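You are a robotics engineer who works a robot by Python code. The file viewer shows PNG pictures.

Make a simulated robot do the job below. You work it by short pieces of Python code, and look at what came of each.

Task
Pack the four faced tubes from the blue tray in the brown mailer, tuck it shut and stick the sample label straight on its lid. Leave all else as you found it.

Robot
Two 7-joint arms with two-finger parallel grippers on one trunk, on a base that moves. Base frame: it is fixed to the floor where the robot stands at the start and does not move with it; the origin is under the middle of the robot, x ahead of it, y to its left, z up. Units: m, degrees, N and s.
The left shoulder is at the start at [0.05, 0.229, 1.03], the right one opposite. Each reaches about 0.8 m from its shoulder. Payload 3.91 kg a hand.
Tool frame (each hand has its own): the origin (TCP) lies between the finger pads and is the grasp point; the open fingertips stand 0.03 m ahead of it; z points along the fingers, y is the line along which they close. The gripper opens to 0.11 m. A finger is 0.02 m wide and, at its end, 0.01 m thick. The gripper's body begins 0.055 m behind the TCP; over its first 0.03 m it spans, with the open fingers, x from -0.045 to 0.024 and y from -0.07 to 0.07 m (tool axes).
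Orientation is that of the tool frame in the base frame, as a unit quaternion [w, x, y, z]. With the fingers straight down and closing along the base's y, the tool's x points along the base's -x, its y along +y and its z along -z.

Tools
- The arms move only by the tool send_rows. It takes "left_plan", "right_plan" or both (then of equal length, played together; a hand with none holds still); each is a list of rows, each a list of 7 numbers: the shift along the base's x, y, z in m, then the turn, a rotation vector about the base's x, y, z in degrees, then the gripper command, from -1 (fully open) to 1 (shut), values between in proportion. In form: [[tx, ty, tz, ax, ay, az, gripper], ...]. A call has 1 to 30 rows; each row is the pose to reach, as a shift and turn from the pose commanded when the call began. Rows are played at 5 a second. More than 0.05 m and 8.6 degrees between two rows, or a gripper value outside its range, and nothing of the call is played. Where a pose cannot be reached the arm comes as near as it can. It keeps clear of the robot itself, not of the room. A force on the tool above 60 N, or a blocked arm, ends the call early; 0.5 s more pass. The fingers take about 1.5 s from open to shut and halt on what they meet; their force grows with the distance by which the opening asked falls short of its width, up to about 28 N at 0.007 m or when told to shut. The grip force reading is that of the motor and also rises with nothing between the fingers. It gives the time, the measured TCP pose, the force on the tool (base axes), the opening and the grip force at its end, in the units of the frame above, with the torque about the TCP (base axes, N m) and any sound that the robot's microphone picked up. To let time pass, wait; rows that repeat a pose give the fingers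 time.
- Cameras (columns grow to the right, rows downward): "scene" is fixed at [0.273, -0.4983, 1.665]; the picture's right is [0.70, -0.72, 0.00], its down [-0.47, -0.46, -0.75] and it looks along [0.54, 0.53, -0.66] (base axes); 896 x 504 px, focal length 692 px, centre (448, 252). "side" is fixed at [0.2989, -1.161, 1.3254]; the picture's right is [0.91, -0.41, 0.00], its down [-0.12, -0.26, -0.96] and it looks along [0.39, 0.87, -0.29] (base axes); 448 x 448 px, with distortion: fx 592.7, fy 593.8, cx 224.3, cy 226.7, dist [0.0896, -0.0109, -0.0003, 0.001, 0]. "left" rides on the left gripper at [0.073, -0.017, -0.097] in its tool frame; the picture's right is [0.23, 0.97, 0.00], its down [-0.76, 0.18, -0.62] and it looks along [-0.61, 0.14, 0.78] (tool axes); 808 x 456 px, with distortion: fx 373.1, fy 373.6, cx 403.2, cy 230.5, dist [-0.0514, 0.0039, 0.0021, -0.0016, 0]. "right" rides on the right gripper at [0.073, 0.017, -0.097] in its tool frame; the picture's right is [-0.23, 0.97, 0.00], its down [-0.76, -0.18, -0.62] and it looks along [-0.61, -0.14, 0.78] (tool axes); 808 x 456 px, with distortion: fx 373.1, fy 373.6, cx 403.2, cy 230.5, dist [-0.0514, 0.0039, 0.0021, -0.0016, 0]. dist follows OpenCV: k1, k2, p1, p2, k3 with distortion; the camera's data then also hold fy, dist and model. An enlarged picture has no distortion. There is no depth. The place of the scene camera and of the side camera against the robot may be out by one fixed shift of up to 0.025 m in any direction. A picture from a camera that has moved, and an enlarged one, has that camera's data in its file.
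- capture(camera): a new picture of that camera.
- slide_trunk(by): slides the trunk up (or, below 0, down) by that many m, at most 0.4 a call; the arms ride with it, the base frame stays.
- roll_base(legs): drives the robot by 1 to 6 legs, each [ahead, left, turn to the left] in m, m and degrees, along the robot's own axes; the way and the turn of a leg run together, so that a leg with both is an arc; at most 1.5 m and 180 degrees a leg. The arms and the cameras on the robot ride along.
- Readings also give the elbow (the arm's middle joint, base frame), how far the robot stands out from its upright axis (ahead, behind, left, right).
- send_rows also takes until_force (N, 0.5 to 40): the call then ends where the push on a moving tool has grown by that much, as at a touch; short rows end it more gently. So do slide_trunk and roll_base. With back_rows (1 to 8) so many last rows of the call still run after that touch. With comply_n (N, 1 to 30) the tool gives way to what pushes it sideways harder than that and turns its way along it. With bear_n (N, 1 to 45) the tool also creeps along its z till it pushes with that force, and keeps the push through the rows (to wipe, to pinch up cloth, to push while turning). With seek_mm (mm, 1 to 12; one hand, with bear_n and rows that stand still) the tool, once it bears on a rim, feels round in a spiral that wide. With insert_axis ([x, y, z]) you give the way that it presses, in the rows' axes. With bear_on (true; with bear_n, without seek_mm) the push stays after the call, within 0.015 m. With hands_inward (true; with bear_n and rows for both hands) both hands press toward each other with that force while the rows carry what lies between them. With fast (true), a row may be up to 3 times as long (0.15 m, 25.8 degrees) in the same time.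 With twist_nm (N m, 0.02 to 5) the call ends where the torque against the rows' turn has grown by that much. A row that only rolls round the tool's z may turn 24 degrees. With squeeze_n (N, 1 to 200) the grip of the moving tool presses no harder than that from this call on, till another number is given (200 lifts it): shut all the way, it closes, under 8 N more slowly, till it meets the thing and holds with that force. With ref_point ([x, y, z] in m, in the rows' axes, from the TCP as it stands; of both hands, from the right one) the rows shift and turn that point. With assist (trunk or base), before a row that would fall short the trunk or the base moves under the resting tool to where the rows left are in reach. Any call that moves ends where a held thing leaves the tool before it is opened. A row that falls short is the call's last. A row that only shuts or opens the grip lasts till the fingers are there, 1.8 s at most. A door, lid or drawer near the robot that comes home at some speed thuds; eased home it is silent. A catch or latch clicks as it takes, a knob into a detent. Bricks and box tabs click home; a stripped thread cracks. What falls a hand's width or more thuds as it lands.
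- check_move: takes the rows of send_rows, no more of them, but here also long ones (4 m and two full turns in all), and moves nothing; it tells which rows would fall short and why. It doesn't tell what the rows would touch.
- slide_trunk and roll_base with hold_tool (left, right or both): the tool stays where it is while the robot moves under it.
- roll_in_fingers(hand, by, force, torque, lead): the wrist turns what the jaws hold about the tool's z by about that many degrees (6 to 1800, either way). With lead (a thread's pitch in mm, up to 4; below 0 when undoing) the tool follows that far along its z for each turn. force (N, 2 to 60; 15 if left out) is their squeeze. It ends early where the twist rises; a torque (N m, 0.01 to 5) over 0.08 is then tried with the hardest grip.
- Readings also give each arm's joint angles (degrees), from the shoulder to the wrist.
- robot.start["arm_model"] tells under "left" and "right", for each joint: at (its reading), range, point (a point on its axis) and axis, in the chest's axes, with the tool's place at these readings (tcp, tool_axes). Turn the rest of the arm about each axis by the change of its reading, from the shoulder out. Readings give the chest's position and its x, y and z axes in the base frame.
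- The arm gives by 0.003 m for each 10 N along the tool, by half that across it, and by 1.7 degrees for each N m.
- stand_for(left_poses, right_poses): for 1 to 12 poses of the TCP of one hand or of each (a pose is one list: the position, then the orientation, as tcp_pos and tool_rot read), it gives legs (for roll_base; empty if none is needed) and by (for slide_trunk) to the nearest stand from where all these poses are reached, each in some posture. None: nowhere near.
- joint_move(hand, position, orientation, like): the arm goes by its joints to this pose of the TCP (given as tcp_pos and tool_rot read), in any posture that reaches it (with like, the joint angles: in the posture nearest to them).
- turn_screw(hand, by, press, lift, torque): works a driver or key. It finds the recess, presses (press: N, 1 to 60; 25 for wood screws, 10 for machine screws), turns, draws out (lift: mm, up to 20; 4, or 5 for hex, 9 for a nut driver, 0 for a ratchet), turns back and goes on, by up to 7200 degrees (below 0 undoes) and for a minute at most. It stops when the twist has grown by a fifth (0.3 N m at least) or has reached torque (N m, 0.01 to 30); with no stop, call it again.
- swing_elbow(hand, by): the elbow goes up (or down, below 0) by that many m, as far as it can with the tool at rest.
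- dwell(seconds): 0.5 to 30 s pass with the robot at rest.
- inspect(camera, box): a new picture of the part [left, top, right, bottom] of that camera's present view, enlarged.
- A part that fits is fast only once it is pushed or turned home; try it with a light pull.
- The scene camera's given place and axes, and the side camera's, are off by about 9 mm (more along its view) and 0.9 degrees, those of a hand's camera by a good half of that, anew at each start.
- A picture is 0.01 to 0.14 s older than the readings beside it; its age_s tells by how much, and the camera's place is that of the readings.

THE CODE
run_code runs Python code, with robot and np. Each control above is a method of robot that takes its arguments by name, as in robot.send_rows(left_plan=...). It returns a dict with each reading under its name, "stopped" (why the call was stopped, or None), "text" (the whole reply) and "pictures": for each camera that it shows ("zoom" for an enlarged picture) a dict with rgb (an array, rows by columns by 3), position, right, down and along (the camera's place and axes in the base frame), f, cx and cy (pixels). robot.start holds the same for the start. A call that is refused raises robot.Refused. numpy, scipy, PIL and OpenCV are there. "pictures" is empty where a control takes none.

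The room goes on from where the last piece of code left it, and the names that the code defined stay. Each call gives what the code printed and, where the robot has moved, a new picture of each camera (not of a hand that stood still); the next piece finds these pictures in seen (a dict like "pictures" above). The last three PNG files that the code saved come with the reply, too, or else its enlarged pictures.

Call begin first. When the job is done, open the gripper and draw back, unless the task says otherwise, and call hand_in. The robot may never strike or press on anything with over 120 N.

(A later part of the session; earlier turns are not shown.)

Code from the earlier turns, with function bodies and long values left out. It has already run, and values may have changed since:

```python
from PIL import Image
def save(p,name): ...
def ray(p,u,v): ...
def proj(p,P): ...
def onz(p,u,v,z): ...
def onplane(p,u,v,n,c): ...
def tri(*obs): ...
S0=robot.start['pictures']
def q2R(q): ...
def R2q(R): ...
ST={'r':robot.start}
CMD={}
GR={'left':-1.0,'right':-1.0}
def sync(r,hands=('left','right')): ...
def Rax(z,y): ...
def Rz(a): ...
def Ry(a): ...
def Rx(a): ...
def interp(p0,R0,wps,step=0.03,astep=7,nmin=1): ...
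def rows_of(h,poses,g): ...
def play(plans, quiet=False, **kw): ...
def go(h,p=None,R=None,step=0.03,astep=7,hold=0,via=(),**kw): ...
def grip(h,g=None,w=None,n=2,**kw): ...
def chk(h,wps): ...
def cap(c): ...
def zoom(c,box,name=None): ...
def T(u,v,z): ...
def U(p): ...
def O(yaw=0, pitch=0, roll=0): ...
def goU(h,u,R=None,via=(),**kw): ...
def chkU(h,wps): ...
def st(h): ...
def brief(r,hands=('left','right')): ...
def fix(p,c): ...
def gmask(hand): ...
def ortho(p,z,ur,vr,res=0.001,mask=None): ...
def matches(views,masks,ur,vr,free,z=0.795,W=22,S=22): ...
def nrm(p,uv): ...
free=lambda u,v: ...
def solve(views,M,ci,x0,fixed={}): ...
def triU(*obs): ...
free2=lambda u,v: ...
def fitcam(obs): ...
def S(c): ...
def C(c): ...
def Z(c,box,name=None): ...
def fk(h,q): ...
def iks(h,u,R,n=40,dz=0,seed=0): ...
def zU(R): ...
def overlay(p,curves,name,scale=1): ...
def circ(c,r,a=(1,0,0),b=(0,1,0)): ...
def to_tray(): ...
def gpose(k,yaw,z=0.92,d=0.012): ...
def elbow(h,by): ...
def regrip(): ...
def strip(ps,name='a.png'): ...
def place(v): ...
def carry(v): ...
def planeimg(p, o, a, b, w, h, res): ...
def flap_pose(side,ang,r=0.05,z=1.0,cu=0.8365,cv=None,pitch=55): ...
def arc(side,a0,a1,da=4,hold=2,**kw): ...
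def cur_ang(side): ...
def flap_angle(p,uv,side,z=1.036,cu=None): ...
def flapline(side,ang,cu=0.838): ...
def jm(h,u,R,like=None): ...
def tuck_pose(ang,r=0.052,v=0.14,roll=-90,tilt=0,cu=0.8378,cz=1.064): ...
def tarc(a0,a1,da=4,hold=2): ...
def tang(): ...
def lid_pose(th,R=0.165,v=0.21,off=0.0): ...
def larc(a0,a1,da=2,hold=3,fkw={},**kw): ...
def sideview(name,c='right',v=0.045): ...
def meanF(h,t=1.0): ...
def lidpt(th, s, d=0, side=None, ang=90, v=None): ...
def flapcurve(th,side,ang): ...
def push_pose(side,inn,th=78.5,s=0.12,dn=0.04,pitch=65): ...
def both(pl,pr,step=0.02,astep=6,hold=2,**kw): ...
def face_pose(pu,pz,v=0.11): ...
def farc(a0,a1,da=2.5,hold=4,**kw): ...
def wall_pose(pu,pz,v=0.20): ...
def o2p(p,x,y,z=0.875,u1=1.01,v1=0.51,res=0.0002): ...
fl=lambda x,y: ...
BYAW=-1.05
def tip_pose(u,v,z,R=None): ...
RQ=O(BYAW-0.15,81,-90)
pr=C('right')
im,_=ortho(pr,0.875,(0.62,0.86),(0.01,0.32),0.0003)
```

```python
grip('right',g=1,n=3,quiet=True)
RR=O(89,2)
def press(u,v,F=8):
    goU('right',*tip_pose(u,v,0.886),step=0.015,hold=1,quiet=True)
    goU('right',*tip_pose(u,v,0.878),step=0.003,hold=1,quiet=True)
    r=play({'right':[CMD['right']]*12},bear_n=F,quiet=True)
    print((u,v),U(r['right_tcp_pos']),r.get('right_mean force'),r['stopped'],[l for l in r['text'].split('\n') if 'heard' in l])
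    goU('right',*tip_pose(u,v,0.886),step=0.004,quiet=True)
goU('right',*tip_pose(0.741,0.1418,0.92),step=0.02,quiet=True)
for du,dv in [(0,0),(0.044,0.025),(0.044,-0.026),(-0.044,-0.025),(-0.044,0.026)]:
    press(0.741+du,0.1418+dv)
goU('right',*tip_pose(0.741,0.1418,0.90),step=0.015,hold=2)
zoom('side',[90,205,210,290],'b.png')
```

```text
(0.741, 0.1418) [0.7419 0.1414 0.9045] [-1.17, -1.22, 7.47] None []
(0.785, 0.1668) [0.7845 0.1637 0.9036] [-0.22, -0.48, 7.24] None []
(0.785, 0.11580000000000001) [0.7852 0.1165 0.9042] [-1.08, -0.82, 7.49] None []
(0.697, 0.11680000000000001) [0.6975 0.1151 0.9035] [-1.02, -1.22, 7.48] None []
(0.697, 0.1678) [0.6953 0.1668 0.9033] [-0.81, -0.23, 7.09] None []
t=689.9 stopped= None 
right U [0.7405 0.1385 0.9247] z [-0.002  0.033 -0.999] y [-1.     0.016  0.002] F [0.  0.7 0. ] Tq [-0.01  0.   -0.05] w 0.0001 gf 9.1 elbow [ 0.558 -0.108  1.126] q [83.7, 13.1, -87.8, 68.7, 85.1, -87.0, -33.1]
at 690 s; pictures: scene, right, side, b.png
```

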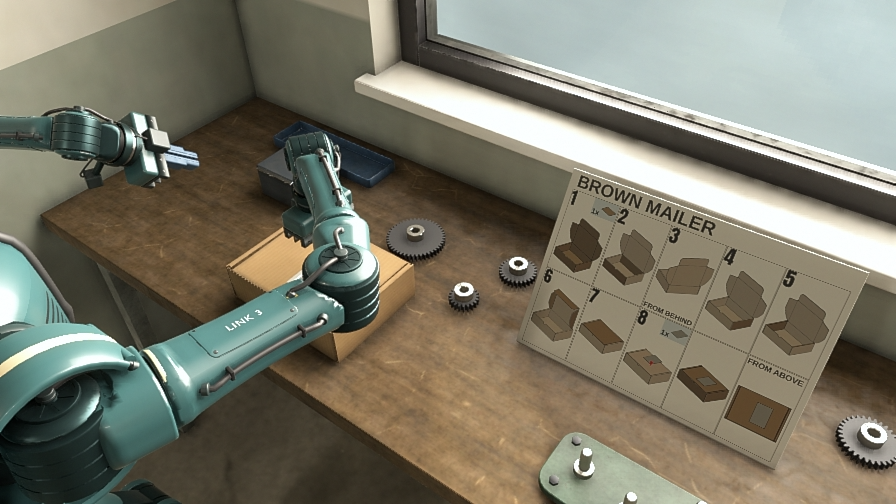

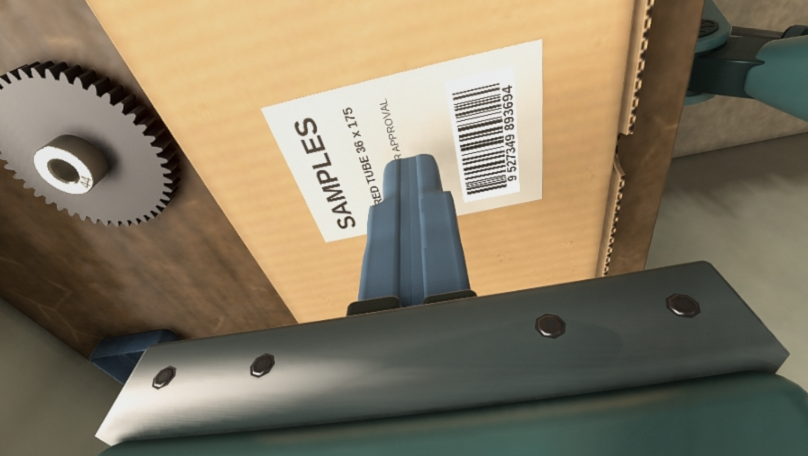

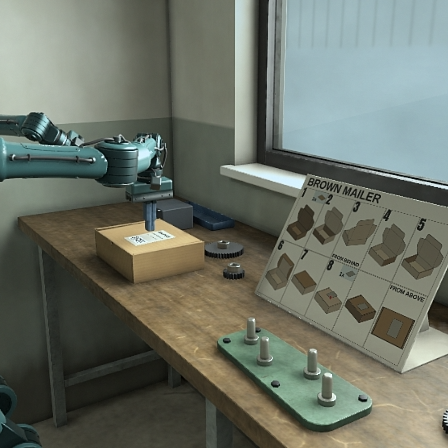

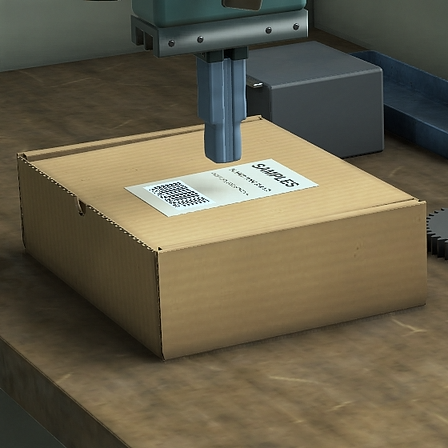

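```python
goU('right',*tip_pose(0.739,0.1418,0.877),step=0.003,hold=1,quiet=True)
play({'right':[CMD['right']]*8},bear_n=2.5,quiet=True)
p0,R0=CMD['right']
ps=interp(p0,R0,[(p0+T(0.005,0,0),R0)],step=0.0007)
r=play({'right':ps+[ps[-1]]*3},bear_n=2.5); print(U(r['right_mean force']))
goU('right',U(CMD['right'][0])+[0,0,0.03],step=0.004,quiet=True)
GR['right']=-1
goU('right',(0.742,0.105,1.07),O(100,-10),step=0.02,hold=3)
pr=C('right'); im,_=ortho(pr,0.875,(0.62,0.86),(0.01,0.32),0.0003); Image.fromarray(im).save('a.png')
```

```text
t=696.0 stopped= None 
right U [0.7432 0.1394 0.9043] z [-0.004  0.036 -0.999] y [-1.     0.017  0.005] F [-1.6 -0.2  2. ] Tq [-0.04  0.02 -0.02] w 0.0001 gf 9.5 elbow [ 0.555 -0.1    1.113] q [81.7, 12.4, -88.3, 66.8, 83.8, -85.3, -34.1]
[-1.8712  0.3336  2.2   ]
t=700.2 stopped= None 
right U [0.7429 0.1062 1.0685] z [ 0.028 -0.172 -0.985] y [-0.985 -0.174  0.003] F [-0.1 -0.1  0.8] Tq [-0.01  0.    0.01] w 0.1103 gf 0.1 elbow [ 0.557 -0.098  1.212] q [99.3, 11.6, -86.9, 66.5, 89.4, -105.4, -45.4]
at 700 s; pictures: scene, right, side, a.png
```

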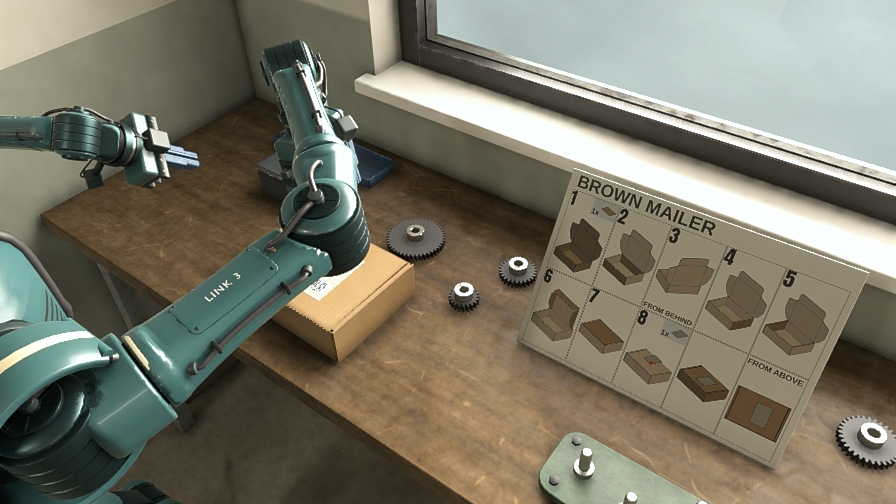

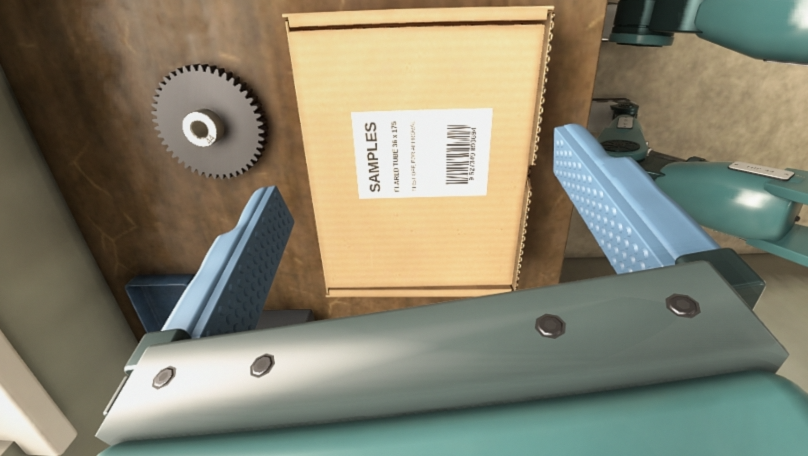

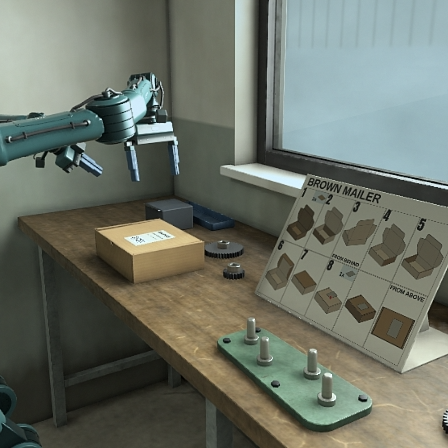

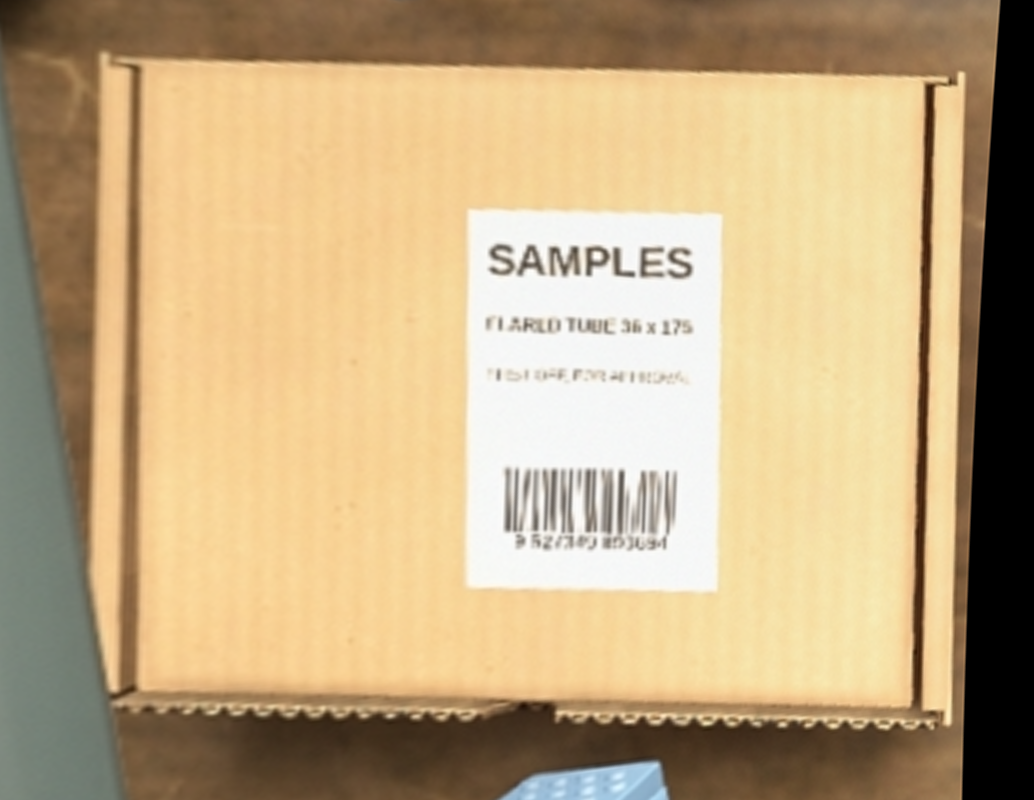

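```python
GR['left']=-1; GR['right']=-1
goU('left',(0.58,0.48,1.10),O(0,10),step=0.025,quiet=True)
goU('right',(0.55,-0.25,1.10),O(10,15),via=[((0.66,-0.08,1.10),O(50,10))],step=0.025,quiet=True)
r=robot.dwell(seconds=15); ST['r']=r; brief(r)
fin=cap('scene')
Image.fromarray(np.vstack([S0['scene']['rgb'][60:400,180:900],fin['rgb'][60:400,180:900]])).save('a.png')
zoom('side',[80,190,250,300],'b.png')
zoom('scene',[215,190,430,370],'c.png')
```

```text
t=721.6 stopped= None 
left U [0.5796 0.4816 1.098 ] z [ 0.176 -0.001 -0.984] y [ 0.001  1.    -0.001] F [ 1.  -0.1 -0.1] Tq [ 0.02 -0.02 -0.01] w 0.1102 gf 0.1 elbow [0.365 0.688 1.174] q [93.6, 71.2, -67.5, 121.3, 96.9, -104.8, 50.1]
right U [ 0.5529 -0.2494  1.1007] z [ 0.257  0.049 -0.965] y [-0.176  0.984  0.003] F [ 0.6 -0.2  0.6] Tq [-0.02 -0.03 -0.01] w 0.1103 gf 0.2 elbow [ 0.249 -0.365  1.163] q [97.0, 94.2, -71.2, 118.5, 98.1, -98.2, 16.0]
at 722 s; pictures: scene, right, left, side, a.png, b.png, c.png
```

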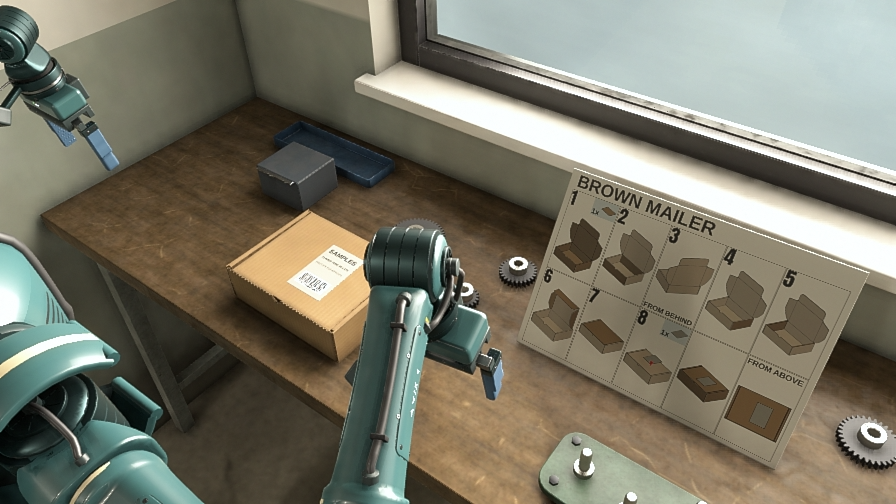

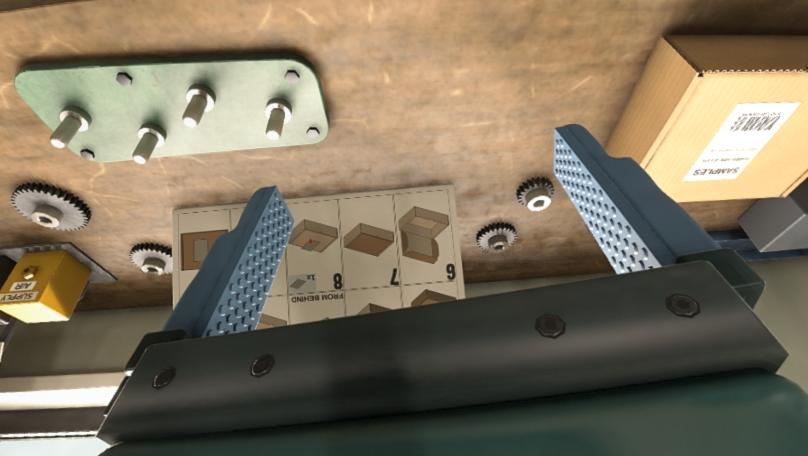

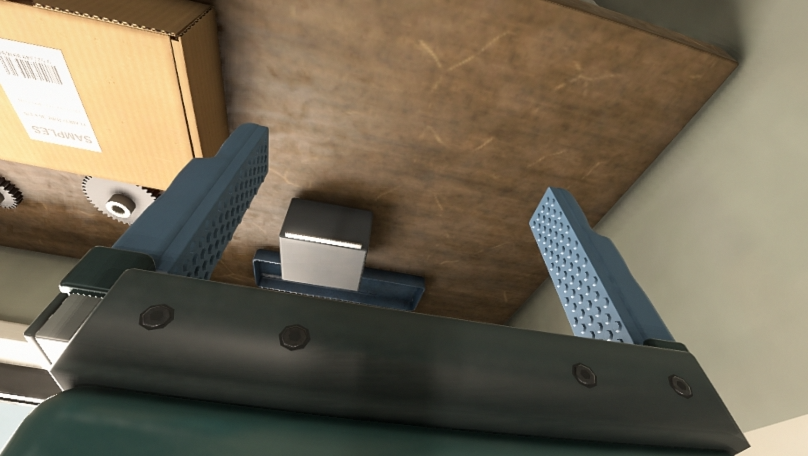

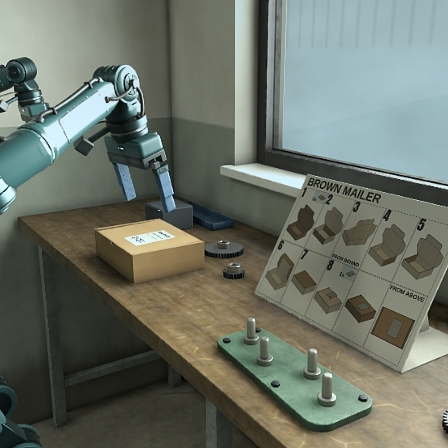

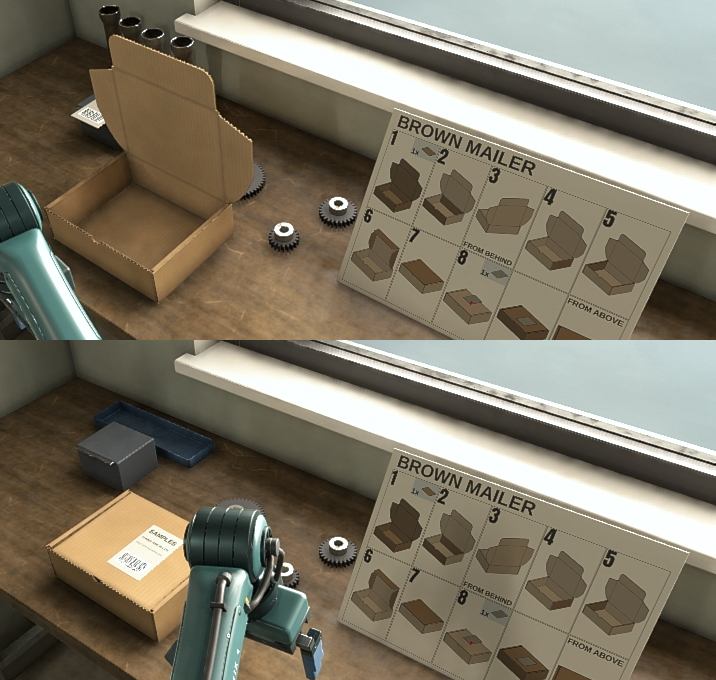

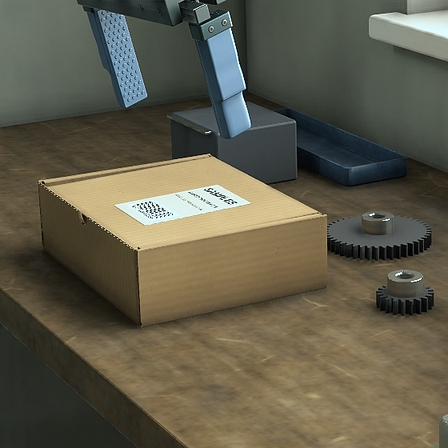

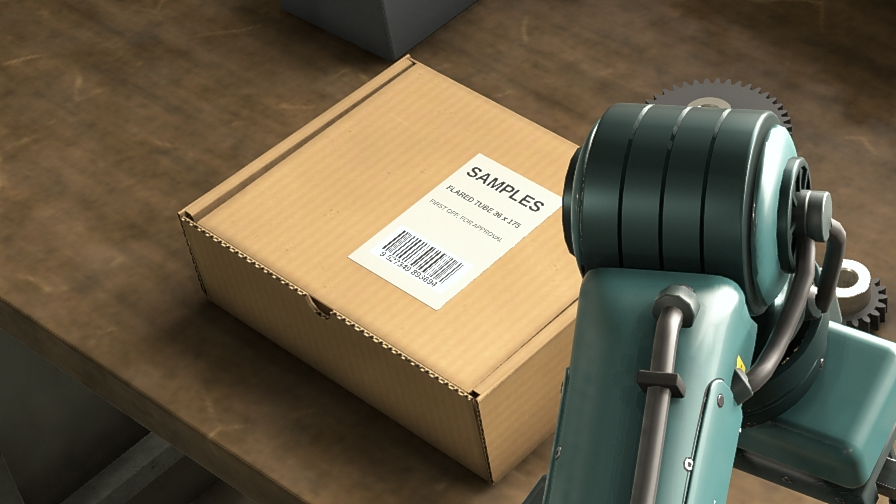

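Request:
hand_in()

```text
Handed in.
```

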